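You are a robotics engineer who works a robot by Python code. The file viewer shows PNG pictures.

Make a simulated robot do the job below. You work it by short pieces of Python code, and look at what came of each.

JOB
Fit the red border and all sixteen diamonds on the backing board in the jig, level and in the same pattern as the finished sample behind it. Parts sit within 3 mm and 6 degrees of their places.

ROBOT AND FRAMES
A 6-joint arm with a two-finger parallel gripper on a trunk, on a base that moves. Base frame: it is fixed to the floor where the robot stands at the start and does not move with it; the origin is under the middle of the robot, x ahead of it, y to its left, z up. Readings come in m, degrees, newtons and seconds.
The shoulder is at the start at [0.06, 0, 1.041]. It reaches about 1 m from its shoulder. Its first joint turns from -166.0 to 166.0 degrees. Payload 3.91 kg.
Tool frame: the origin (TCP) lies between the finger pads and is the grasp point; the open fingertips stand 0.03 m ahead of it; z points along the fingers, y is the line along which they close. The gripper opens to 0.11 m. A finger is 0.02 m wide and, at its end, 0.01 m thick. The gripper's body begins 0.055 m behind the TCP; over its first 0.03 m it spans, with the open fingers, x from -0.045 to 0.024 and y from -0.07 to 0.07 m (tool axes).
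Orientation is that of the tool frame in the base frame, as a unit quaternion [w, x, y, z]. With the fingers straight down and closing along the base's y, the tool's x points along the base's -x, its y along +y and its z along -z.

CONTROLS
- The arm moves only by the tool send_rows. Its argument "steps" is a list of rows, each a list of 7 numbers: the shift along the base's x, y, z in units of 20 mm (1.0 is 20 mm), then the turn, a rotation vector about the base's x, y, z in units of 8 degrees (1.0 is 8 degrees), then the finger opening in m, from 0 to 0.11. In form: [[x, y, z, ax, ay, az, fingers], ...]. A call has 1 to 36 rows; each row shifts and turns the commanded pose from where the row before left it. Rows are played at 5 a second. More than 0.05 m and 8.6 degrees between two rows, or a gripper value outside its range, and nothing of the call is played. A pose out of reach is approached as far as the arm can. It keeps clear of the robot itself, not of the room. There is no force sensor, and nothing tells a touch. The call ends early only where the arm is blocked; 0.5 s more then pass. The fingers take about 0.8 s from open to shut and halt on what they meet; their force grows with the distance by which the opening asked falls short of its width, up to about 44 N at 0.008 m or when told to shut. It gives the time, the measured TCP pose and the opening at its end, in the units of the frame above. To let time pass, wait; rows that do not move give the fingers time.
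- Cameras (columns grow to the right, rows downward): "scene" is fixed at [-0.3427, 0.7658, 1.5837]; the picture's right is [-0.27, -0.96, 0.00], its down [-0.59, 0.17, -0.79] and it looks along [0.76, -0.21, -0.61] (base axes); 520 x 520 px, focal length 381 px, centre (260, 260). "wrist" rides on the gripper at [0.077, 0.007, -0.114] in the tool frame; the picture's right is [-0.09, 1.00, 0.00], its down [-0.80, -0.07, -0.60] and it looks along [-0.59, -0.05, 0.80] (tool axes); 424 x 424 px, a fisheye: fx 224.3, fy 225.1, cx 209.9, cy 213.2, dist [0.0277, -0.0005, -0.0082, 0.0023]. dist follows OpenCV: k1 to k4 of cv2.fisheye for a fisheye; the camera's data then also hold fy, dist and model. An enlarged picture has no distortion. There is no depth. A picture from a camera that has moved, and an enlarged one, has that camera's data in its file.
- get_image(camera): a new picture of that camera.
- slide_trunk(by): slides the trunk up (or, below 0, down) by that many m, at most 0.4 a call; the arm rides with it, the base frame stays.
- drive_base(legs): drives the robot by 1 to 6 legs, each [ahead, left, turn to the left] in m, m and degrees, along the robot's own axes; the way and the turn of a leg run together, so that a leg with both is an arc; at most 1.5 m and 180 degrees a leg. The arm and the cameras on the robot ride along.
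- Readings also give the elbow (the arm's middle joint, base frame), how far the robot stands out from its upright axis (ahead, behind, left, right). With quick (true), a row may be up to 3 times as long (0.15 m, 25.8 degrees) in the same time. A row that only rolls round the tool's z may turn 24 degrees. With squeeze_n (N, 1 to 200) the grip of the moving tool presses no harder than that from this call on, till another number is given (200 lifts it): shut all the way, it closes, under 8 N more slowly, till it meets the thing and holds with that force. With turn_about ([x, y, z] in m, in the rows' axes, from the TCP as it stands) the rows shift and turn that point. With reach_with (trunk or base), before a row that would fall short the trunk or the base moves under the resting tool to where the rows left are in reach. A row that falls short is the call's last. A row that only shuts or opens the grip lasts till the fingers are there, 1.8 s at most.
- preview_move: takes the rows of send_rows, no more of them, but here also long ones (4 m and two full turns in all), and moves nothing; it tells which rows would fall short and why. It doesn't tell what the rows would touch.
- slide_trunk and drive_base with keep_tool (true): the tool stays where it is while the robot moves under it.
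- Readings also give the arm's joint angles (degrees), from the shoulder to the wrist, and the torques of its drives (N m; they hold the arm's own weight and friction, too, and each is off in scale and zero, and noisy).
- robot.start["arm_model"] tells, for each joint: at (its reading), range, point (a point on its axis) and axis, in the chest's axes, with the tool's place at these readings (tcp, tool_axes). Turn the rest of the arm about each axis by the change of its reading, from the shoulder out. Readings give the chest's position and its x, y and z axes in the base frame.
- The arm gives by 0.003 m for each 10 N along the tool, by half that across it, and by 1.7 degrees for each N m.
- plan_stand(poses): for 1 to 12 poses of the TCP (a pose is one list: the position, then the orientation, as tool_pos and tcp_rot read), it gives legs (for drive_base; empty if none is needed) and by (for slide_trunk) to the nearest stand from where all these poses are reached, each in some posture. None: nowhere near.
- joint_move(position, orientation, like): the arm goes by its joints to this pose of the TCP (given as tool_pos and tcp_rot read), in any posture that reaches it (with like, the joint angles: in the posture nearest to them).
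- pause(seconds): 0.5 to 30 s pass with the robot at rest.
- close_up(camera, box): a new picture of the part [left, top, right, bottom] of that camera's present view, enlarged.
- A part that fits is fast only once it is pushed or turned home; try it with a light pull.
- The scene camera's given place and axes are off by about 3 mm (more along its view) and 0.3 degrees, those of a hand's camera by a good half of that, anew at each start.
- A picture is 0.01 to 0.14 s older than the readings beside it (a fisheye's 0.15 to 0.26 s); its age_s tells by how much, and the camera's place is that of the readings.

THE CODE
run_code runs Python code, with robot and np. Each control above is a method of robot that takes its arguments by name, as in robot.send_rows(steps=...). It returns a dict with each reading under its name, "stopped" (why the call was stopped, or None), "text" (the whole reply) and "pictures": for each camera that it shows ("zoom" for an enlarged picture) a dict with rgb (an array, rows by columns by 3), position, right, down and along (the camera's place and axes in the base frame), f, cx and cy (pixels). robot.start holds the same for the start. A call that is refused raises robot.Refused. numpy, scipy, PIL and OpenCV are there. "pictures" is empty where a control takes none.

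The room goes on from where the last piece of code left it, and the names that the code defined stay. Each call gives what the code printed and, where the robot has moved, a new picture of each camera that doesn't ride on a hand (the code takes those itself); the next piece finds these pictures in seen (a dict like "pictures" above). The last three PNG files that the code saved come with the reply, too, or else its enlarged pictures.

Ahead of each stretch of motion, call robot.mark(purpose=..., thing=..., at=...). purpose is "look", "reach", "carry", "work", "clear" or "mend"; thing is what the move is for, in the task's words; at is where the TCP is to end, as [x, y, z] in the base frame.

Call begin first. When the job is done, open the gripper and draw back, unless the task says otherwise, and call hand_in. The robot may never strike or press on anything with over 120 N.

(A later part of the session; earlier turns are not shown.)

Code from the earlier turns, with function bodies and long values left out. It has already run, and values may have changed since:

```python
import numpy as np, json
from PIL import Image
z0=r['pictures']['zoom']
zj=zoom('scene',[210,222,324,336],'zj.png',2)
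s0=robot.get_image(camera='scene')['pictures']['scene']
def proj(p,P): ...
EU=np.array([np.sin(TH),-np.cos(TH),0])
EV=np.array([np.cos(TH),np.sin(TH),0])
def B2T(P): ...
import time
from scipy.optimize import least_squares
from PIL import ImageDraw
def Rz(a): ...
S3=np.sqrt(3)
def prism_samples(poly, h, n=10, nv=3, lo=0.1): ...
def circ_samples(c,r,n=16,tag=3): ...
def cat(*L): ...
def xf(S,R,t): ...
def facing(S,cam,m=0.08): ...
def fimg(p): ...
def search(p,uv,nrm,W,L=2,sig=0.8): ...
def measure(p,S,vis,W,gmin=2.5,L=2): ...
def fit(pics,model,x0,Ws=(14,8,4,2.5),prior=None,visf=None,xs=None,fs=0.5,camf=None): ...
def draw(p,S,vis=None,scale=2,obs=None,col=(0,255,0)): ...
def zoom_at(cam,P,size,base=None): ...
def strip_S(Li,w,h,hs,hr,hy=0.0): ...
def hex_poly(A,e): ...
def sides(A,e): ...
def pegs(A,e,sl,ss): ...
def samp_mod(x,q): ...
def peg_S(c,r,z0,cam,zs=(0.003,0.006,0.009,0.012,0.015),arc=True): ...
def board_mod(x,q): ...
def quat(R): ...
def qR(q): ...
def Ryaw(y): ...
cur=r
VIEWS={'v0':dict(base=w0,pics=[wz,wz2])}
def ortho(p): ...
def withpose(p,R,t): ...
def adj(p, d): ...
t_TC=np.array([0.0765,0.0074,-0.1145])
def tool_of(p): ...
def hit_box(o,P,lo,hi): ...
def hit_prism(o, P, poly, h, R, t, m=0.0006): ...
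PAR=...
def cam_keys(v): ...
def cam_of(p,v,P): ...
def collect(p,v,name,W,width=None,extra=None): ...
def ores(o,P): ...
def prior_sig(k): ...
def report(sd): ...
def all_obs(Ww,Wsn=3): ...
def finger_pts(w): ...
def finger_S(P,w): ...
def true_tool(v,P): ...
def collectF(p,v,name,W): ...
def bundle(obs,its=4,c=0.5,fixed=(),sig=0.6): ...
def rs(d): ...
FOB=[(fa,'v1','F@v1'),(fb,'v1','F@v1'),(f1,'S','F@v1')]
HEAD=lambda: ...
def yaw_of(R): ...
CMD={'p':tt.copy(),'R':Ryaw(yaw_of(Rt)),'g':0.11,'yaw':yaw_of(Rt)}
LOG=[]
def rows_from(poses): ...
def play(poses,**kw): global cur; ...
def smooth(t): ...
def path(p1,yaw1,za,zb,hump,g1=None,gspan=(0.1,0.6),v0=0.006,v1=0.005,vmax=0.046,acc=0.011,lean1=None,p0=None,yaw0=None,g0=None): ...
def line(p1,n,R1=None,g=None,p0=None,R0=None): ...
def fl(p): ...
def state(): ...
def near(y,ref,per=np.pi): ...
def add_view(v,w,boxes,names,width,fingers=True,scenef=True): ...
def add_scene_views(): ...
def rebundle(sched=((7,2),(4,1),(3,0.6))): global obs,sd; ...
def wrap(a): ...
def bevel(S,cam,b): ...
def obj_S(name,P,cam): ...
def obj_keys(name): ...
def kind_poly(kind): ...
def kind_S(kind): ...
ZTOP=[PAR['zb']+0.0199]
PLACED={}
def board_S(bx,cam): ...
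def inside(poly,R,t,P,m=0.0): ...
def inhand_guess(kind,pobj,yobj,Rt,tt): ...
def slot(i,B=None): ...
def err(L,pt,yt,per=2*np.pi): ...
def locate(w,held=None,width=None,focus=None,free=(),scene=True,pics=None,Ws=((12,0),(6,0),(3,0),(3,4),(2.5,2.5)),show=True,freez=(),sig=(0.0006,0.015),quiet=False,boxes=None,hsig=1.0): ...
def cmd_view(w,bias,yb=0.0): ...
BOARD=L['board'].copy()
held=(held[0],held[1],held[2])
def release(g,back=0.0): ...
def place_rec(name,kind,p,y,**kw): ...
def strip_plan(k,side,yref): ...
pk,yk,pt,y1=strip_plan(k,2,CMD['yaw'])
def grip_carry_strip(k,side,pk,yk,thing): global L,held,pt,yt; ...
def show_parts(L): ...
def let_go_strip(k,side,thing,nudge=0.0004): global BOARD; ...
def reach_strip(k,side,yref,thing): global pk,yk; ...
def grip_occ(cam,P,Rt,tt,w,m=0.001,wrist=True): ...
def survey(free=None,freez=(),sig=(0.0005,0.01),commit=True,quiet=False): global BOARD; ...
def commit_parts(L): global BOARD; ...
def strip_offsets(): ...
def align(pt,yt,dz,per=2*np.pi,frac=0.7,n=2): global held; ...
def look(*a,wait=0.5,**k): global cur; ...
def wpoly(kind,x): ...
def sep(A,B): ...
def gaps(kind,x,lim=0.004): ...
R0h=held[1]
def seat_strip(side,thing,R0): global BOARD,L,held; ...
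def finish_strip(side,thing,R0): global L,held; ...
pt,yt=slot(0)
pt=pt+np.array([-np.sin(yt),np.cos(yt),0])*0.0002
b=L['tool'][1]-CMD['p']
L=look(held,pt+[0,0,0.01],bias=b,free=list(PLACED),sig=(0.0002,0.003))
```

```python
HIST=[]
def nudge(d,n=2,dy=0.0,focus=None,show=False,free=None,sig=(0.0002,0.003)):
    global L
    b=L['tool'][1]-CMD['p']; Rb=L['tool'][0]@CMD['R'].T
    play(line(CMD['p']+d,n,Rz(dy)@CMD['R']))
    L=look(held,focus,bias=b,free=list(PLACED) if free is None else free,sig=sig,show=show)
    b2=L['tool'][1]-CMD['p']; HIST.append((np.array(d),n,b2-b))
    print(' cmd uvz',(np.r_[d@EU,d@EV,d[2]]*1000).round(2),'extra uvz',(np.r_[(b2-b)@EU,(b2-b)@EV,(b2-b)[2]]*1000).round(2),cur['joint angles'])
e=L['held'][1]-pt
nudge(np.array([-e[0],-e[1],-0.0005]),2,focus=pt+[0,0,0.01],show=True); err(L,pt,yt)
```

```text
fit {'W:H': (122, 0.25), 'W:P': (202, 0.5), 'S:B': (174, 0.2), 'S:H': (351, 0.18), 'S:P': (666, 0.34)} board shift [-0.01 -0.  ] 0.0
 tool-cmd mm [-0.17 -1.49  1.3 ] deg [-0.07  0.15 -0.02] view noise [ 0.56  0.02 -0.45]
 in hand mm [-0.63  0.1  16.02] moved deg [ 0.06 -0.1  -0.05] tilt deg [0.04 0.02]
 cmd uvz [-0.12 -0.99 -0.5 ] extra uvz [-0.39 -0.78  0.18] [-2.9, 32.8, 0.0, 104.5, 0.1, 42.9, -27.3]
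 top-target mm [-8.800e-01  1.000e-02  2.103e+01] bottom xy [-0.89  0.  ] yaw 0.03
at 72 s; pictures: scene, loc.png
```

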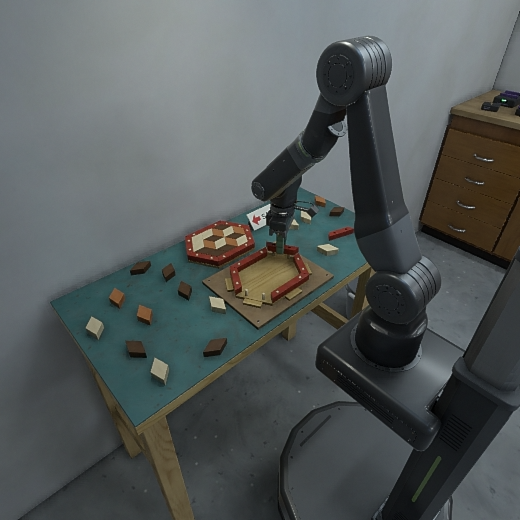

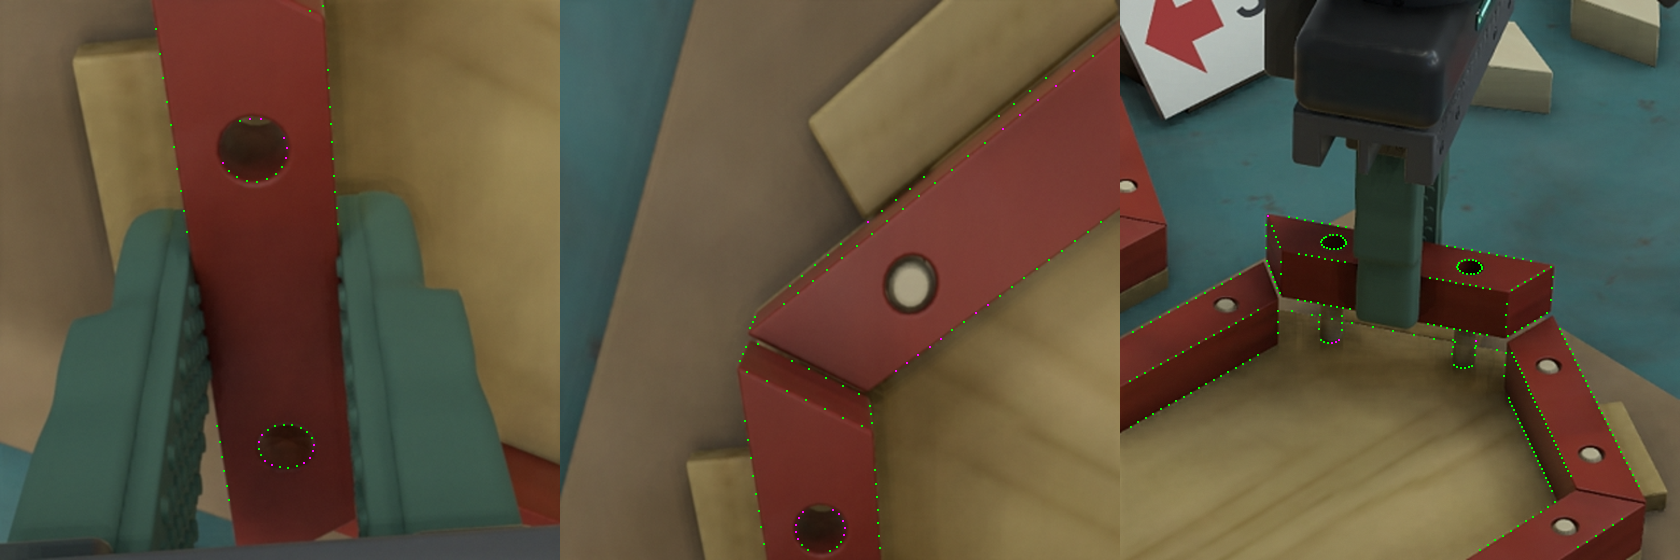

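```python
b=L['tool'][1]-CMD['p']; p1=CMD['p']+[0.00085,0,0]
robot.mark(purpose='work',thing='short red border strip',at=fl(pt+[0,0,0.015]))
play([(p1-[0,0,z],CMD['R'],CMD['g']) for z in(0.0,0.0008,0.002,0.0033,0.0045)])
L=look(held,pt+[0,0,0.01],bias=b,free=list(PLACED),sig=(0.0003,0.004)); err(L,pt,yt); show_parts(L); print(cur['joint torques'],cur['joint angles'])
```

```text
fit {'W:H': (115, 0.42), 'W:P': (201, 0.49), 'S:B': (126, 0.23), 'S:H': (331, 0.22), 'S:P': (680, 0.33)} board shift [-0.   -0.02] -0.01
 tool-cmd mm [ 0.04 -1.38  1.03] deg [-0.08  0.13 -0.01] view noise [-0.18  0.36  0.35]
 in hand mm [-0.65  0.09 16.22] moved deg [ 0.04 -0.11 -0.08] tilt deg [0.03 0.01]
 top-target mm [ 0.2   0.12 16.08] bottom xy [0.19 0.12] yaw 0.07
   l_a moved mm [-0.01  0.03] deg -0.01 dz -0.0 sd [0.15 0.25 0.14 0.01]
   s_a moved mm [-0.  0.] deg -0.01 dz -0.0 sd [0.22 0.09 0.15 0.01]
   l_b moved mm [0.   0.01] deg 0.01 dz -0.0 sd [0.1  0.15 0.09 0.01]
   s_b moved mm [-0.15 -0.  ] deg 0.0 dz -0.0 sd [0.16 0.06 0.1  0.01]
[-0.95, -17.79, -1.06, -4.4, -0.58, 0.24, 0.03] [-2.9, 33.5, 0.0, 104.5, 0.1, 42.2, -27.3]
at 73 s; pictures: scene, loc.png
```

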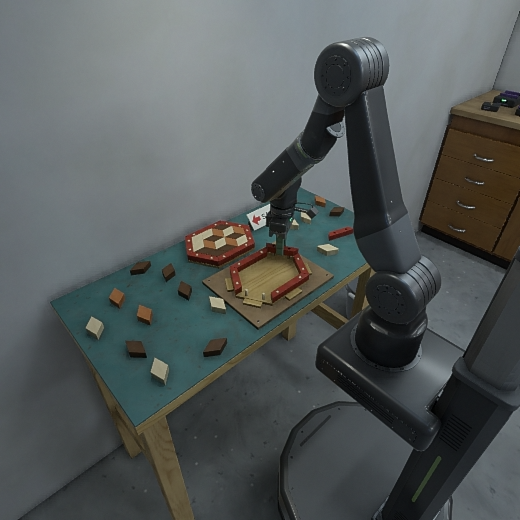

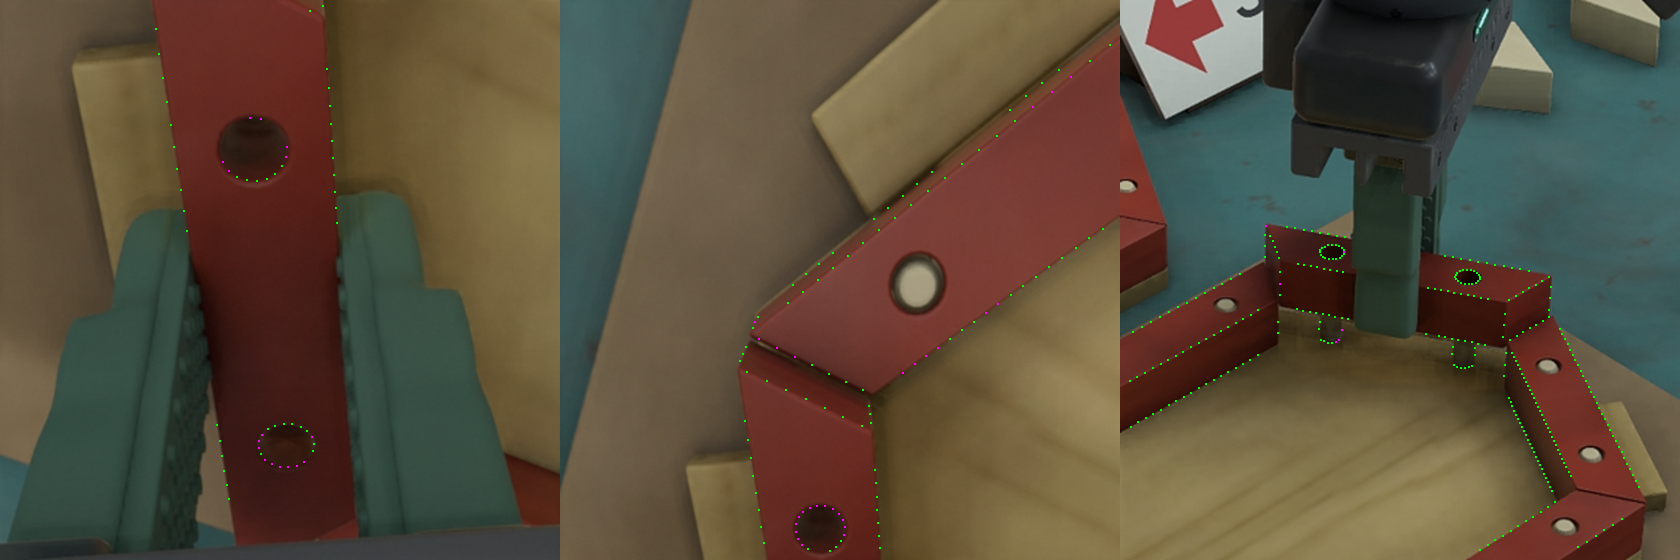

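```python
b=L['tool'][1]-CMD['p']; commit_parts(L)
play(line(CMD['p']-[0.0001,0,0.0175],5))
L=look(held,pt,bias=b+[0,0,0.0015],free=list(PLACED),sig=(0.0003,0.004)); err(L,*slot(0,L['board'])); show_parts(L); print(cur['joint torques'])
if abs(L['held'][1][2]-ZTOP[0])<0.0007:
    commit_parts(L)
    let_go_strip('s_d',0,'short red border strip',0.0001)
    reach_strip('s_c',3,HEAD()+np.pi/2,'short red border strip')
    survey(); strip_offsets()
    grip_carry_strip('s_c',3,pk,yk,'short red border strip'); R0h=held[1]
    pt,yt=slot(3,L['board']); print(gaps('s',[pt[0],pt[1],yt]))
```

```text
fit {'W:H': (94, 0.22), 'W:P': (178, 0.43), 'S:H': (251, 0.1), 'S:P': (682, 0.32), 'S:B': (70, 0.21)} board shift [-0.01  0.01] 0.01
 tool-cmd mm [ 0.51 -1.42  2.41] deg [-0.06  0.1   0.  ] view noise [-0.49  0.39  0.26]
 in hand mm [-0.71  0.05 16.52] moved deg [-0.07 -0.05 -0.06] tilt deg [ 0.13 -0.02]
 top-target mm [ 0.82  0.02 -0.35] bottom xy [0.77 0.03] yaw 0.07
   l_a moved mm [0.04 0.02] deg 0.02 dz 0.0 sd [0.16 0.27 0.14 0.01]
   s_a moved mm [-0.    0.01] deg 0.0 dz -0.0 sd [0.22 0.08 0.15 0.01]
   l_b moved mm [ 0.02 -0.  ] deg -0.0 dz 0.0 sd [0.1  0.15 0.09 0.01]
   s_b moved mm [0.05 0.04] deg 0.02 dz 0.0 sd [0.16 0.06 0.1  0.01]
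[-0.92, -17.22, -1.08, -4.1, -0.59, 0.11, 0.03]
yaws [30.  74.6 30. ]
 survey board shift [0.   0.01 0.01]
   l_a moved mm [0.05 0.02] deg 0.05 dz 0.0 sd [0.24 0.45 0.19 0.01]
   s_a moved mm [ 0. -0.] deg -0.0 dz -0.0 sd [0.28 0.09 0.19 0.01]
   l_b moved mm [0.   0.01] deg -0.0 dz -0.0 sd [0.11 0.17 0.13 0.01]
   s_b moved mm [-0.   -0.01] deg -0.01 dz -0.0 sd [0.5  0.1  0.22 0.01]
   s_d moved mm [-0.02  0.01] deg 0.04 dz -0.0 sd [0.29 0.42 0.23 0.01]
   l_a along, outward mm [ 0.05 -0.08] deg -0.07
   s_a along, outward mm [ 0.06 -0.3 ] deg -0.02
   l_b along, outward mm [-0.42  0.1 ] deg -0.11
   s_b along, outward mm [0.22 0.42] deg 0.02
   s_d along, outward mm [ 0.02 -0.02] deg 0.03
 fit {'W:H': (114, 0.57), 'W:P': (176, 0.19), 'S:B': (93, 0.29), 'S:H': (277, 0.25), 'S:P': (396, 0.26)} board shift [-0.26  0.11] 0.01
 tool-cmd mm [-0.39 -0.76  1.29] deg [-0.    0.01  0.02] view noise [-0.84 -0.6  -0.57]
 in hand mm [-1.61  0.13 15.  ] moved deg [ 0.15  0.11 -0.05] tilt deg [-0.05  0.18]
 top-target mm [ 1.15  0.16 24.1 ] bottom xy [1.17 0.1 ] yaw 0.06
   l_a moved mm [0.05 0.02] deg 0.03 dz 0.0 sd [0.27 0.29 0.21 0.01]
   s_a moved mm [ 0.07 -0.16] deg 0.03 dz 0.0 sd [0.25 0.08 0.15 0.01]
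   l_b moved mm [ 0.02 -0.1 ] deg -0.01 dz -0.0 sd [0.11 0.17 0.08 0.01]
   s_b moved mm [0.   0.03] deg 0.05 dz -0.0 sd [0.3  0.1  0.17 0.01]
   s_d moved mm [0. 0.] deg 0.0 dz 0.0 sd [0.3  0.3  0.23 0.01]
{'s_a': 0.77, 'l_b': 1.15}
at 86 s; pictures: scene, loc.png
```

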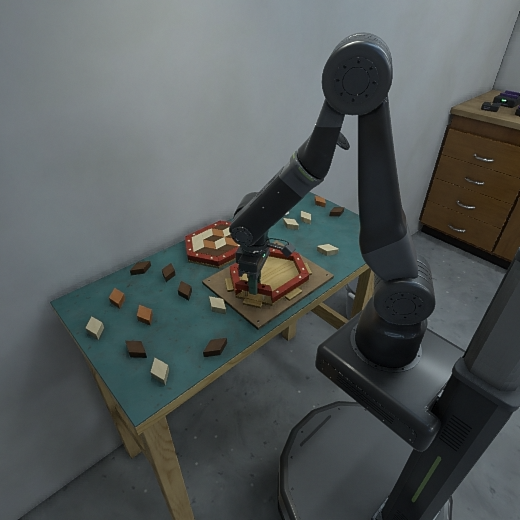

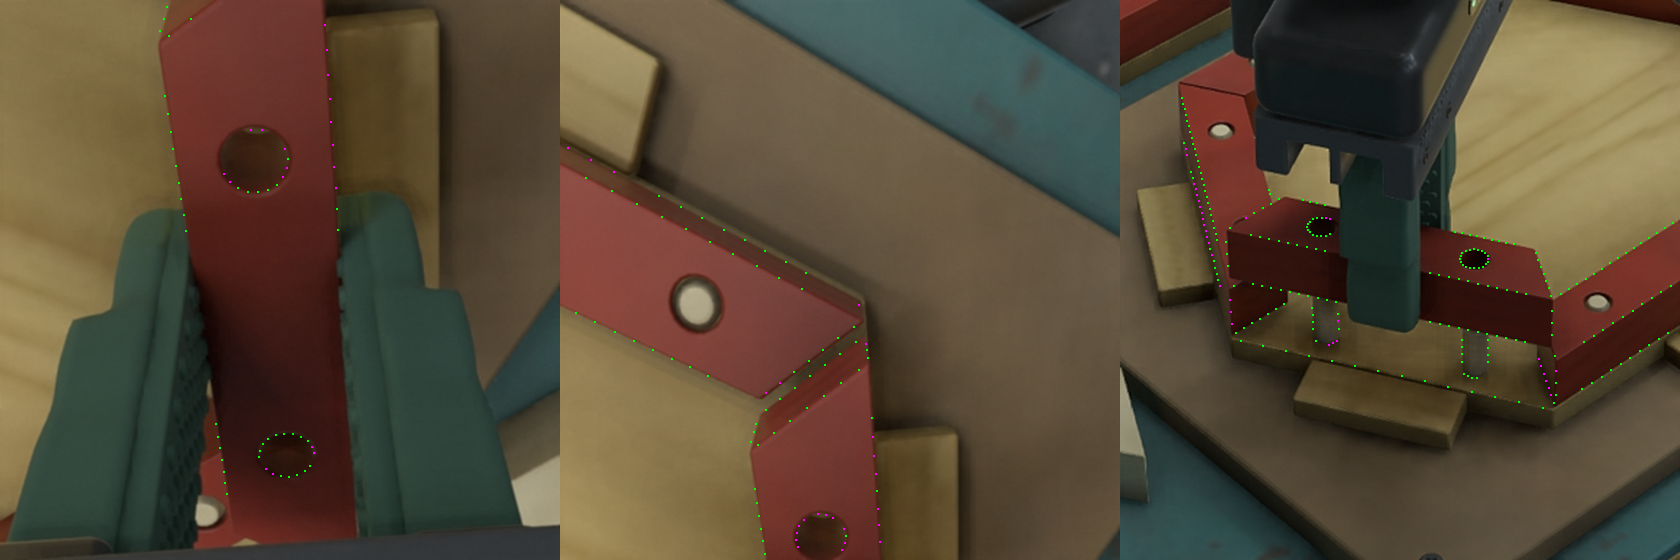

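```python
STORE=[]
def store(L,tag): STORE.append(dict(tag=tag,L={k:L[k] for k in L if k!='ob'},cmd=(CMD['p'].copy(),CMD['R'].copy()),grip=cur['grip_width'],placed={k:dict(v) for k,v in PLACED.items()}))
store(L,'s_c hover')
commit_parts(L); pt,yt=slot(3); pt=pt+np.array([-np.sin(yt),np.cos(yt),0])*0.0002
R,t=L['held']; e=t-pt; b=L['tool'][1]-CMD['p']; held=(held[0],R0h,L['inhand'][2])
p1=CMD['p']-[e[0],e[1],0]; R1=Rz(-wrap(np.arctan2(R[1,0],R[0,0])-yt))@CMD['R']
robot.mark(purpose='work',thing='short red border strip',at=fl(pt+[0,0,0.015]))
play([(p1-[0,0,z],R1,CMD['g']) for z in(0.0012,0.0026,0.0038,0.005,0.0063,0.0077)])
L=look(held,pt+[0,0,0.01],bias=b,free=list(PLACED),sig=(0.0003,0.004)); err(L,pt,yt); show_parts(L); print(cur['joint torques'],cur['joint angles']); store(L,'s_c in')
```

```text
fit {'W:H': (107, 0.47), 'W:P': (146, 0.16), 'S:B': (67, 0.41), 'S:H': (278, 0.25), 'S:P': (372, 0.19)} board shift [-0.12 -0.04] 0.0
 tool-cmd mm [ 0.05 -1.45  1.14] deg [-0.07 -0.    0.03] view noise [-0.74 -0.19 -0.03]
 in hand mm [-1.83  0.11 15.43] moved deg [ 0.13 -0.06 -0.16] tilt deg [-0.14  0.09]
 top-target mm [ 0.58 -0.54 15.81] bottom xy [ 0.63 -0.57] yaw 0.12
   l_a moved mm [0.06 0.03] deg 0.01 dz 0.0 sd [0.28 0.29 0.22 0.01]
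   s_a moved mm [ 0.04 -0.03] deg 0.04 dz 0.0 sd [0.28 0.08 0.14 0.01]
   l_b moved mm [-0.01  0.  ] deg -0.01 dz -0.0 sd [0.12 0.21 0.08 0.01]
   s_b moved mm [0.   0.03] deg 0.03 dz -0.0 sd [0.3  0.1  0.17 0.01]
   s_d moved mm [0. 0.] deg 0.0 dz 0.0 sd [0.3  0.3  0.23 0.01]
[-1.1, -14.75, -1.03, -3.18, -0.49, 0.45, 0.06] [-33.1, 28.7, 0.0, 114.2, 0.0, 36.9, 3.0]
at 88 s; pictures: scene, loc.png
```

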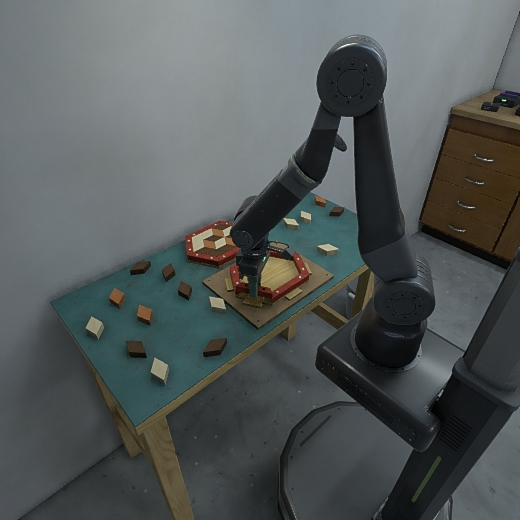

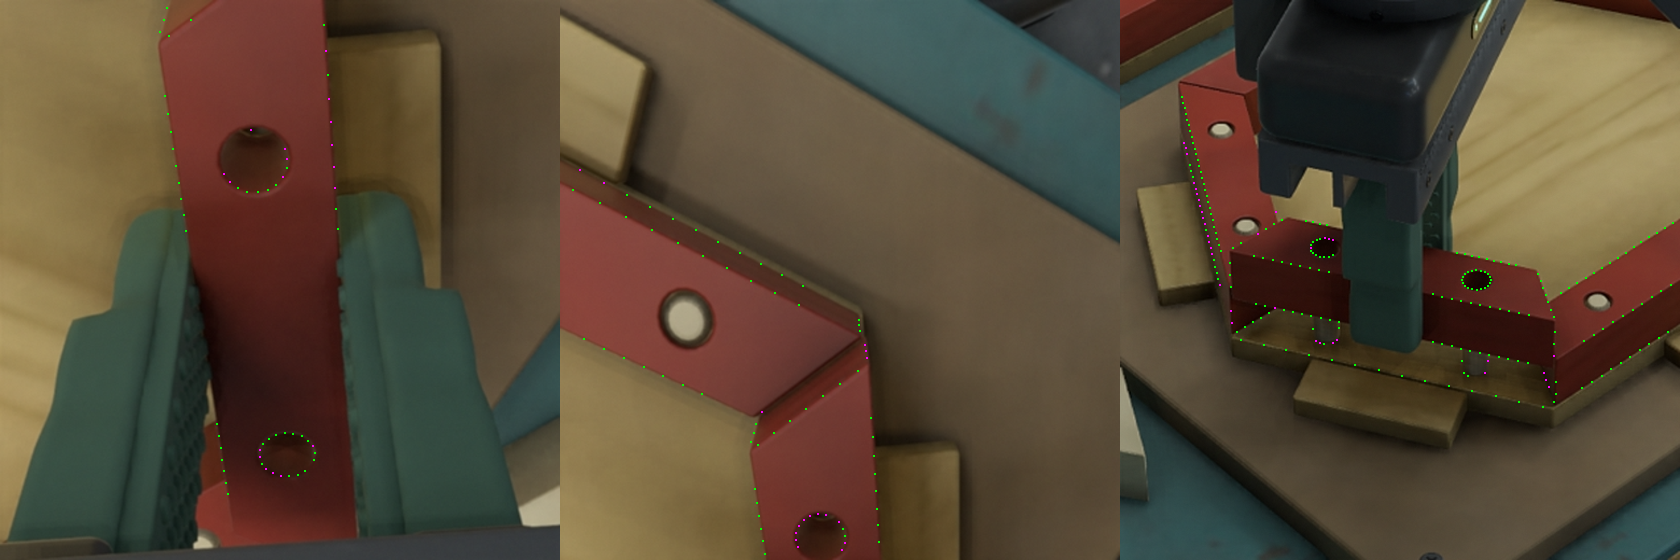

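```python
b=L['tool'][1]-CMD['p']; commit_parts(L)
play(line(CMD['p']+[-0.0006,0.0004,-0.0175],5))
L=look(held,pt,bias=b+[0,0,0.0015],free=list(PLACED),sig=(0.0003,0.004)); err(L,*slot(3,L['board'])); show_parts(L); print(cur['joint torques']); store(L,'s_c seated')
```

```text
fit {'W:H': (70, 0.38), 'W:P': (123, 0.18), 'S:H': (186, 0.3), 'S:P': (334, 0.14)} board shift [0. 0.] 0.0
 tool-cmd mm [ 0.23 -1.61  2.76] deg [-0.02 -0.02  0.05] view noise [-0.24  0.07 -0.1 ]
 in hand mm [-1.74  0.04 15.44] moved deg [ 0.14  0.07 -0.03] tilt deg [-0.11  0.16]
 top-target mm [ 0.14 -0.25 -0.08] bottom xy [ 0.18 -0.31] yaw 0.01
   l_a moved mm [0.02 0.01] deg 0.0 dz 0.0 sd [0.29 0.3  0.23 0.01]
   s_a moved mm [0.   0.01] deg 0.05 dz -0.0 sd [0.3  0.07 0.13 0.01]
   l_b moved mm [ 0.04 -0.11] deg 0.03 dz 0.0 sd [0.13 0.24 0.09 0.01]
   s_b moved mm [0.   0.04] deg 0.02 dz -0.0 sd [0.3  0.11 0.17 0.01]
   s_d moved mm [0. 0.] deg 0.0 dz 0.0 sd [0.3  0.3  0.23 0.01]
[-1.95, -14.3, -1.07, -2.12, 0.06, 0.46, 0.05]
at 90 s; pictures: scene, loc.png
```

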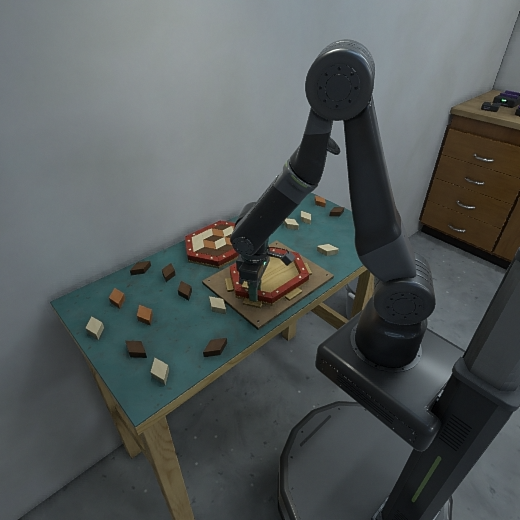

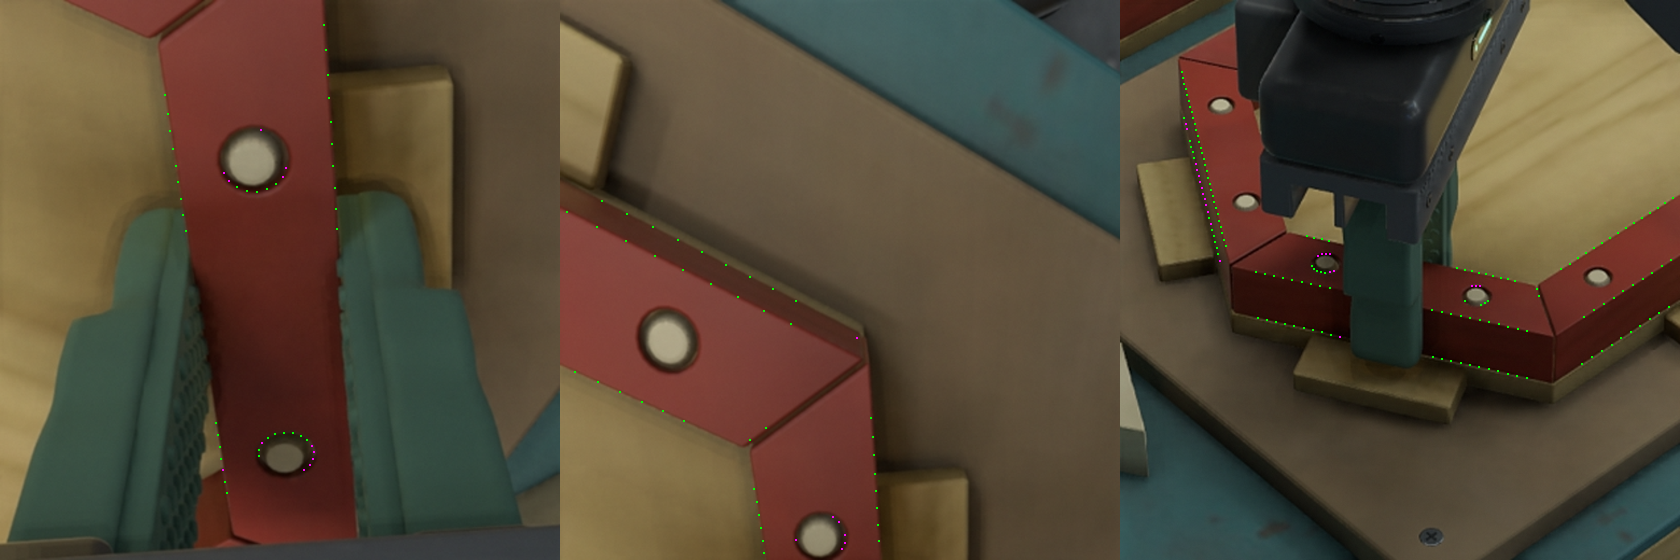

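```python
def finger_fit(items,extra=()):
    # items: (camera dict, Rt, tt, width, kind)
    x=np.zeros(4)
    def S_(x,Rt,tt,w):
        P=dict(PAR); P['fy']=x[3]; P['fx']=0.0096; S=finger_S(P,w); return xf(S,Rt,tt+Rt@x[:3])
    def outer(x,Rt,tt,w):
        return None
    for W in(8,5,3):
        ob=[]
        for q,Rt,tt,w,keep in items:
            S=S_(x,Rt,tt,w); vis,_=facing(S,q['position']); vis&=keep(S,q); idx,uv,nr=measure(q,S,vis,W); ob.append((q,Rt,tt,w,idx,uv,nr))
        f=lambda x:np.concatenate([((proj(q,S_(x,Rt,tt,w)[0][idx])-uv)*nr).sum(1) for q,Rt,tt,w,idx,uv,nr in ob if len(idx)])
        s=least_squares(f,x,loss='cauchy',f_scale=W/4,x_scale=1e-3); x=s.x
    return x,[(len(o[4]),round(float(np.median(np.abs(((proj(o[0],S_(x,*o[1:4])[0][o[4]])-o[5])*o[6]).sum(1)))),2)) for o in ob if len(o[4])],s
items=[]
for p,v,nm in FOB:
    if v!='S': Rt,tt=true_tool(v,PAR); items.append((cam_of(p,v,PAR),Rt,tt,VIEWS[v]['w'],lambda S,q:np.ones(len(S[0]),bool)))
x,st,s=finger_fit(items); print('wrist only',(x*1000).round(2),st,(np.sqrt(np.diag(np.linalg.inv(s.jac.T@s.jac)))*500).round(2))
# overlay of the finger's outline on the present scene picture
Rt,tt=L['tool']; pz=zoom_at('scene',tt+Rt@[0,0,0.018],40,base=cam_of(s0,'S',PAR)); q=cam_of(pz,'S',PAR)
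im=Image.fromarray(np.asarray(pz['rgb']).astype(np.uint8)).resize((1040,1040),Image.BICUBIC); d=ImageDraw.Draw(im)
for off,col in((np.zeros(3),(0,255,0)),):
  for s_ in(1,-1):
    y0,y1=s_*0.0094,s_*0.0194
    for a_,b_ in (([-.01,y1,.03],[.01,y1,.03]),([-.01,y0,.03],[-.01,y1,.03]),([.01,y0,.03],[.01,y1,.03]),([.01,y0,.03],[.01,y0,0.0]),([-.01,y0,.03],[-.01,y0,0.0]),([.01,y1,.03],[.01,y1,0.01]),([-.01,y1,.03],[-.01,y1,0.01])):
        for u,v in proj(q,(np.linspace(a_,b_,8)+off)@Rt.T+tt)*2: d.rectangle([u-1,v-1,u+1,v+1],fill=col)
im.save('f1.png'); print(pz['f'])
# jig plate
def plate(x,q): return xf(prism_samples(np.array([[x[3],-x[4]],[x[3],x[4]],[-x[3],x[4]],[-x[3],-x[4]]]),x[5],n=30,lo=0.02),Rz(x[2]),[x[0],x[1],PAR['zt']-0.02+x[5]])
x,inf=fit([cam_of(zj,'S',PAR),cam_of(z0,'S',PAR)],plate,[PAR['B.x'],PAR['B.y'],PAR['B.a'],0.148,0.118,0.012],Ws=(8,4,2),xs=[1e-3]*6); print(B2T(np.r_[x[:2],0]),(x[3:]*1000).round(1),inf['med'])
```

```text
wrist only [-0.52  0.05  1.04  0.49] [(29, 0.76), (29, 0.15), (26, 1.35), (26, 0.2)] [0.06 0.01 0.11 0.03]
4956.9
[0.01128688 0.1526891  0.        ] [152.1 121.7   0. ] 0.08263459952320229
at 90 s; pictures: f1.png
```

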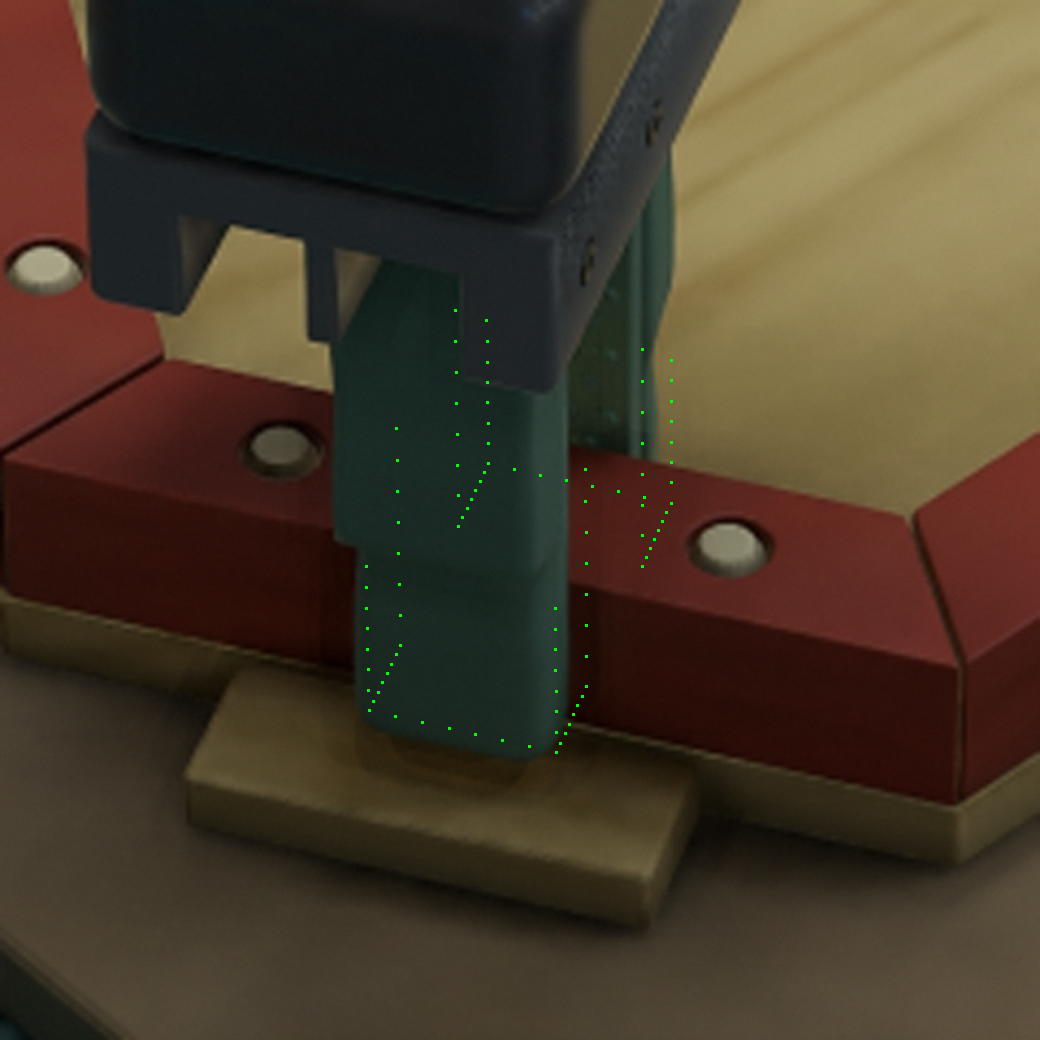

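```python
SH=np.array([-0.0012,0.00005,0.0022]); t_TC=t_TC-SH
BIAS=np.array([0.0004,-0.0003,-0.0010])
from scipy.optimize import linprog
import itertools
A_=0.04;H_=A_*S3/2
LAT={'C1':(-1.25,1.5),'C2':(-0.25,1.5),'C3':(-1.75,0.5),'C4':(1.25,0.5),'C5':(-0.25,-0.5),'C6':(1.25,-1.5),'B1':(1.25,1.5),'B2':(-0.25,0.5),'B3':(1.25,-0.5),'B4':(-1.75,-0.5),'B5':(-1.25,-1.5),'B6':(-0.25,-1.5),'O1':(0.5,1),'O2':(2,0),'O3':(-1,0),'O4':(0.5,-1)}
ALPHA={'C':np.radians(30),'B':np.radians(150),'O':np.radians(90)}
NOM={k:np.array([v[0]*A_,v[1]*H_,ALPHA[k[0]]]) for k,v in LAT.items()}
RIB=[(90,['C1','C3','B4','B5']),(90,['C2','B2','C5','B6']),(90,['B1','C4','B3','C6']),(150,['C1','C2','O1','C4','O2']),(150,['C3','O3','C5','O4','C6']),(210,['B4','O3','B2','O1','B1']),(210,['B5','B6','O4','B3','O2'])]
def uvec(a): return np.array([np.cos(np.radians(a)),np.sin(np.radians(a))])
res=[]
for ch in itertools.product(*[range(len(r)) for _,r in RIB]):
    con={k:[] for k in LAT}; edges=[]; ncl={k:0 for k in LAT}
    for (a,r),c in zip(RIB,ch):
        for i,k in enumerate(r):
            if i<c: con[k].append((a,0.83+0.42*i)); edges.append((k,r[i+1]))
            elif i>c: con[k].append((a,-(0.83+0.42*(len(r)-1-i)))); edges.append((k,r[i-1]))
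            else: con[k].append((a,0.21*(i-(len(r)-1-i)))); ncl[k]+=1
    # acyclic?
    order=[]; left=set(LAT)
    while left:
        fr=[k for k in left if not any(b==k and a in left for a,b in edges)]
        if not fr: break
        order+=sorted(fr); left-=set(fr)
    if left: continue
    D={k:np.linalg.solve([uvec(c[0][0]),uvec(c[1][0])],[c[0][1],c[1][1]]) for k,c in con.items()}
    res.append((max(np.linalg.norm(d) for d in D.values()),sum(v==2 for v in ncl.values()),sum(v>0 for v in ncl.values()),ch,order,D))
res.sort(key=lambda r:r[0]); print(len(res))
def worst_overlap(D):
    P={k:wpoly('d',NOM[k]+np.r_[D[k]/1000,0]) for k in LAT}
    return min(sep(P[a],P[b]) for a,b in itertools.combinations(LAT,2) if np.linalg.norm(NOM[a][:2]-NOM[b][:2])<0.075)*1000
n=0
for r in res[:1500]:
    w_=worst_overlap(r[5])
    if w_>-0.25:
        print(round(r[0],2),r[1],r[2],[rb[1][c] for rb,c in zip(RIB,r[3])],round(w_,2),' '.join(r[4])); n+=1
        if n>25: break
```

```text
8308
2.5 1 6 ['C3', 'C2', 'B1', 'C2', 'O3', 'B2', 'O4'] -0.17 B5 C1 C6 O2 B3 B4 B6 C3 C4 O4 B1 C5 O1 O3 B2 C2
2.5 1 6 ['C3', 'C2', 'B1', 'C2', 'O3', 'O1', 'O4'] -0.17 B5 C1 C6 O2 B3 B4 B6 C3 C4 O4 B1 C5 O3 B2 O1 C2
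2.5 1 6 ['C3', 'C2', 'B1', 'C2', 'C5', 'B2', 'O4'] 0.03 B5 C1 C6 O2 B3 B4 B6 C3 C4 O4 B1 O3 C5 O1 B2 C2
2.5 1 6 ['C3', 'C2', 'B1', 'C2', 'C5', 'O1', 'O4'] 0.03 B5 C1 C6 O2 B3 B4 B6 C3 C4 O4 B1 O3 C5 B2 O1 C2
2.5 1 6 ['C3', 'C2', 'B1', 'O1', 'O3', 'O1', 'O4'] -0.17 B5 C1 C6 O2 B3 B4 B6 C3 C4 O4 B1 C5 O3 B2 C2 O1
2.5 1 6 ['C3', 'C2', 'B1', 'O1', 'O3', 'B1', 'O4'] -0.17 B5 C1 C6 O2 B3 B4 B6 C3 C4 O4 C5 O3 B2 C2 O1 B1
2.5 1 6 ['C3', 'C2', 'B1', 'O1', 'C5', 'O1', 'O4'] 0.03 B5 C1 C6 O2 B3 B4 B6 C3 C4 O4 B1 O3 C5 B2 C2 O1
2.5 1 6 ['C3', 'C2', 'B1', 'O1', 'C5', 'B1', 'O4'] -0.17 B5 C1 C6 O2 B3 B4 B6 C3 C4 O4 O3 C5 B2 C2 O1 B1
2.5 1 6 ['C3', 'C2', 'B1', 'C4', 'O3', 'B1', 'O4'] -0.17 B5 C1 C6 O2 B3 B4 B6 C3 O4 C5 O3 B2 C2 O1 C4 B1
2.5 1 6 ['C3', 'C2', 'B1', 'C4', 'C5', 'B1', 'O4'] 0.03 B5 C1 C6 O2 B3 B4 B6 C3 O4 O3 C5 B2 C2 O1 C4 B1
2.5 1 6 ['C3', 'C2', 'C4', 'C2', 'O3', 'B2', 'B6'] 0.03 B1 B5 C1 C6 O2 B3 B4 C3 C4 O4 B6 O1 C5 O3 B2 C2
2.5 1 6 ['C3', 'C2', 'C4', 'C2', 'O3', 'B2', 'O4'] -0.17 B1 B5 C1 C6 O2 B3 B4 B6 C3 C4 O4 C5 O1 O3 B2 C2
2.5 1 6 ['C3', 'C2', 'C4', 'C2', 'O3', 'O1', 'B6'] -0.17 B1 B5 C1 C6 O2 B3 B4 C3 C4 O4 B6 C5 O3 B2 O1 C2
2.5 1 6 ['C3', 'C2', 'C4', 'C2', 'O3', 'O1', 'O4'] -0.17 B1 B5 C1 C6 O2 B3 B4 B6 C3 C4 O4 C5 O3 B2 O1 C2
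2.5 1 6 ['C3', 'C2', 'C4', 'C2', 'C5', 'B2', 'B6'] 0.03 B1 B5 C1 C6 O2 B3 B4 C3 C4 O4 B6 O1 O3 C5 B2 C2
2.5 1 6 ['C3', 'C2', 'C4', 'C2', 'C5', 'B2', 'O4'] 0.03 B1 B5 C1 C6 O2 B3 B4 B6 C3 C4 O4 O1 O3 C5 B2 C2
2.5 1 6 ['C3', 'C2', 'C4', 'C2', 'C5', 'O1', 'B6'] 0.03 B1 B5 C1 C6 O2 B3 B4 C3 C4 O4 B6 O3 C5 B2 O1 C2
2.5 1 6 ['C3', 'C2', 'C4', 'C2', 'C5', 'O1', 'O4'] 0.03 B1 B5 C1 C6 O2 B3 B4 B6 C3 C4 O4 O3 C5 B2 O1 C2
2.5 1 6 ['C3', 'C2', 'C4', 'O1', 'O3', 'O1', 'B6'] 0.03 B1 B5 C1 C6 O2 B3 B4 C3 C4 O4 B6 C5 O3 B2 C2 O1
2.5 1 6 ['C3', 'C2', 'C4', 'O1', 'O3', 'O1', 'O4'] -0.17 B1 B5 C1 C6 O2 B3 B4 B6 C3 C4 O4 C5 O3 B2 C2 O1
2.5 1 6 ['C3', 'C2', 'C4', 'O1', 'C5', 'O1', 'B6'] 0.03 B1 B5 C1 C6 O2 B3 B4 C3 C4 O4 B6 O3 C5 B2 C2 O1
2.5 1 6 ['C3', 'C2', 'C4', 'O1', 'C5', 'O1', 'O4'] 0.03 B1 B5 C1 C6 O2 B3 B4 B6 C3 C4 O4 O3 C5 B2 C2 O1
2.5 1 6 ['C3', 'C2', 'C4', 'C4', 'O3', 'O1', 'B6'] 0.03 B1 B5 C1 C6 O2 B3 B4 C3 O4 B6 C5 O3 B2 C2 O1 C4
2.5 1 6 ['C3', 'C2', 'C4', 'C4', 'O3', 'O1', 'O4'] -0.17 B1 B5 C1 C6 O2 B3 B4 B6 C3 O4 C5 O3 B2 C2 O1 C4
2.5 1 6 ['C3', 'C2', 'C4', 'C4', 'O3', 'B1', 'B6'] 0.03 B5 C1 C6 O2 B3 B4 C3 O4 B6 C5 O3 B2 C2 O1 B1 C4
2.5 1 6 ['C3', 'C2', 'C4', 'C4', 'O3', 'B1', 'O4'] -0.17 B5 C1 C6 O2 B3 B4 B6 C3 O4 C5 O3 B2 C2 O1 B1 C4
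at 90 s; pictures: none, as the robot has not moved
```

```python
from scipy.sparse import coo_matrix
KEYS=list(LAT)
def normals(P): e=np.roll(P,-1,0)-P; n=np.c_[e[:,1],-e[:,0]]; return n/np.linalg.norm(n,axis=1,keepdims=True)
def axes_between(PA,PB):
    """candidate separating axes from A to B with their present gaps (mm)"""
    out=[]
    for n in np.vstack([normals(PA),-normals(PB)]):
        g=((PB@n).min()-(PA@n).max())*1000
        if g>-3.5 and not any(n@m>0.9999 for m,_ in out): out.append((n,g))
    return out
def to_board(x): return np.r_[Rz(BOARD[2])[:2,:2].T@(x[:2]-BOARD[:2]),x[2]-BOARD[2]]
def to_base(x): return np.r_[Rz(BOARD[2])[:2,:2]@x[:2]+BOARD[:2],x[2]+BOARD[2]]
def build(fixed,todo):
    """fixed: name->(kind,pose in board frame)"""
    NP={k:wpoly('d',NOM[k]) for k in todo}; pairs={}
    for a in todo:
        for b,(kind,x) in fixed.items():
            PB=wpoly(kind,x)
            if sep(NP[a],PB)<0.005:
                ax=axes_between(PB,NP[a])
                if kind!='d': n=Rz(x[2])[:2,:2]@[0,-1.]; ax=[(n,((NP[a]@n).min()-(PB@n).max())*1000)]
                pairs[(b,a)]=ax
    for a,b in itertools.permutations(todo,2):
        if sep(NP[a],NP[b])<0.005: pairs[(a,b)]=axes_between(NP[a],NP[b])
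    return pairs
OCT=[uvec(a) for a in range(0,360,30)]
def solve(order,pairs,cap=1.4,g0=0.15,cmax=1.6,its=3,init=None):
    n=len(order); ix={k:i for i,k in enumerate(order)}; d=np.zeros((n,2)); e=np.zeros((n,2)); best=None
    if init is not None:
        for k,i in ix.items():
            if k in init[0]: d[i]=init[0][k]; e[i]=init[1][k]
    NV=7*n+1  # d(2) e(2) c |d| |e-d| , t
    for it in range(its):
        I=[];J=[];V=[];bb=[]
        def row(ent,rhs):
            for j,v in ent: I.append(len(bb));J.append(j);V.append(v)
            bb.append(rhs)
        for (a,b),ax in pairs.items():
            if b not in ix: continue
            if a in ix and ix[a]>ix[b]: continue
            j=ix[b]; da=d[ix[a]] if a in ix else np.zeros(2)
            for which,cur_ in((0,d[j]),(2,e[j])):
                nn,g=max(ax,key=lambda t:t[1]+t[0]@(cur_-da))
                ent=[(7*j+which,-nn[0]),(7*j+which+1,-nn[1])]
                if a in ix: ent+=[(7*ix[a],nn[0]),(7*ix[a]+1,nn[1])]
                if which: row(ent+[(7*j+4,1)],g)
                else: row(ent,g-g0)
        for j in range(n):
            row([(NV-1,1),(7*j+4,-1)],0)
            for u in OCT:
                row([(7*j,u[0]),(7*j+1,u[1]),(7*j+5,-1)],0); row([(7*j+2,u[0]),(7*j+3,u[1]),(7*j,-u[0]),(7*j+1,-u[1]),(7*j+6,-1)],0)
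        c=np.zeros(NV); c[-1]=-1; c[4:-1:7]=-0.25; c[5:-1:7]=0.01; c[6:-1:7]=0.004
        bounds=[(-5,5),(-5,5),(-6,6),(-6,6),(-2,cmax),(0,cap),(0,4)]*n+[(-2,cmax)]
        s=linprog(c,A_ub=coo_matrix((V,(I,J)),shape=(len(bb),NV)),b_ub=bb,bounds=bounds,method='highs')
        if s.status!=0: return best or (1e9,None,None,None)
        X=s.x[:-1].reshape(n,7); d=X[:,:2]; e=X[:,2:4]
        new=(s.fun,{k:d[i] for k,i in ix.items()},{k:e[i] for k,i in ix.items()},{k:X[i,4] for k,i in ix.items()})
        if best and best[0]-s.fun<1e-4: best=new; break
        best=new
    return best
commit_parts(L); R,t=L['held']; 
fixed={n_:(d['kind'],to_board(d['x'])) for n_,d in PLACED.items()}; fixed['s_c']=('s',to_board(np.r_[t[:2],np.arctan2(R[1,0],R[0,0])]))
pairs=build(fixed,KEYS)
rng=np.random.default_rng(0); t0=time.time(); top=[]
for r in [res[i] for i in rng.choice(1500,150,replace=False)]:
    s=solve(r[4],pairs,init=({k:v*0.6 for k,v in r[5].items()},{k:v*0 for k,v in r[5].items()})); top.append((s[0],r[4],s))
top.sort(key=lambda t:t[0]); print(time.time()-t0,[round(t[0],2) for t in top[:8]])
fin=[]
for f,order,s in top[:3]:
    order=list(order)
    for it in range(350):
        o2=list(order); i,j=rng.integers(16,size=2); o2.insert(j,o2.pop(i)); s2=solve(o2,pairs,init=s[1:3])
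        if s2[0]<s[0]+0.004: order,s=o2,s2
    fin.append((s[0],order,s)); print(round(s[0],3),' '.join(f"{k}:{s[3][k]:.2f}" for k in order),time.time()-t0)
```

```text
7.171490430831909 [-6.11, -6.11, -6.07, -6.04, -6.01, -5.99, -5.99, -5.98]
-6.117 B5:1.60 B4:1.60 C3:1.60 O3:1.60 B6:1.60 C6:1.60 O2:1.60 C5:1.60 B2:1.60 B1:1.60 O4:0.94 B3:1.08 C4:0.89 O1:1.07 C2:0.90 C1:0.88 23.00143814086914
-6.117 B5:1.60 B4:1.60 B6:1.60 C3:1.60 O3:1.60 C6:1.60 C5:1.60 O2:1.60 O4:0.94 B3:1.08 B1:1.60 C4:0.89 B2:1.60 O1:1.07 C2:0.90 C1:0.88 36.448108434677124
-6.117 B5:1.60 B6:1.60 B4:1.60 C3:1.60 O3:1.60 C5:1.60 C6:1.60 O2:1.60 O4:0.94 B1:1.60 B2:1.60 B3:1.08 C4:0.89 O1:1.07 C2:0.90 C1:0.88 48.82480788230896
at 90 s; pictures: none, as the robot has not moved
```

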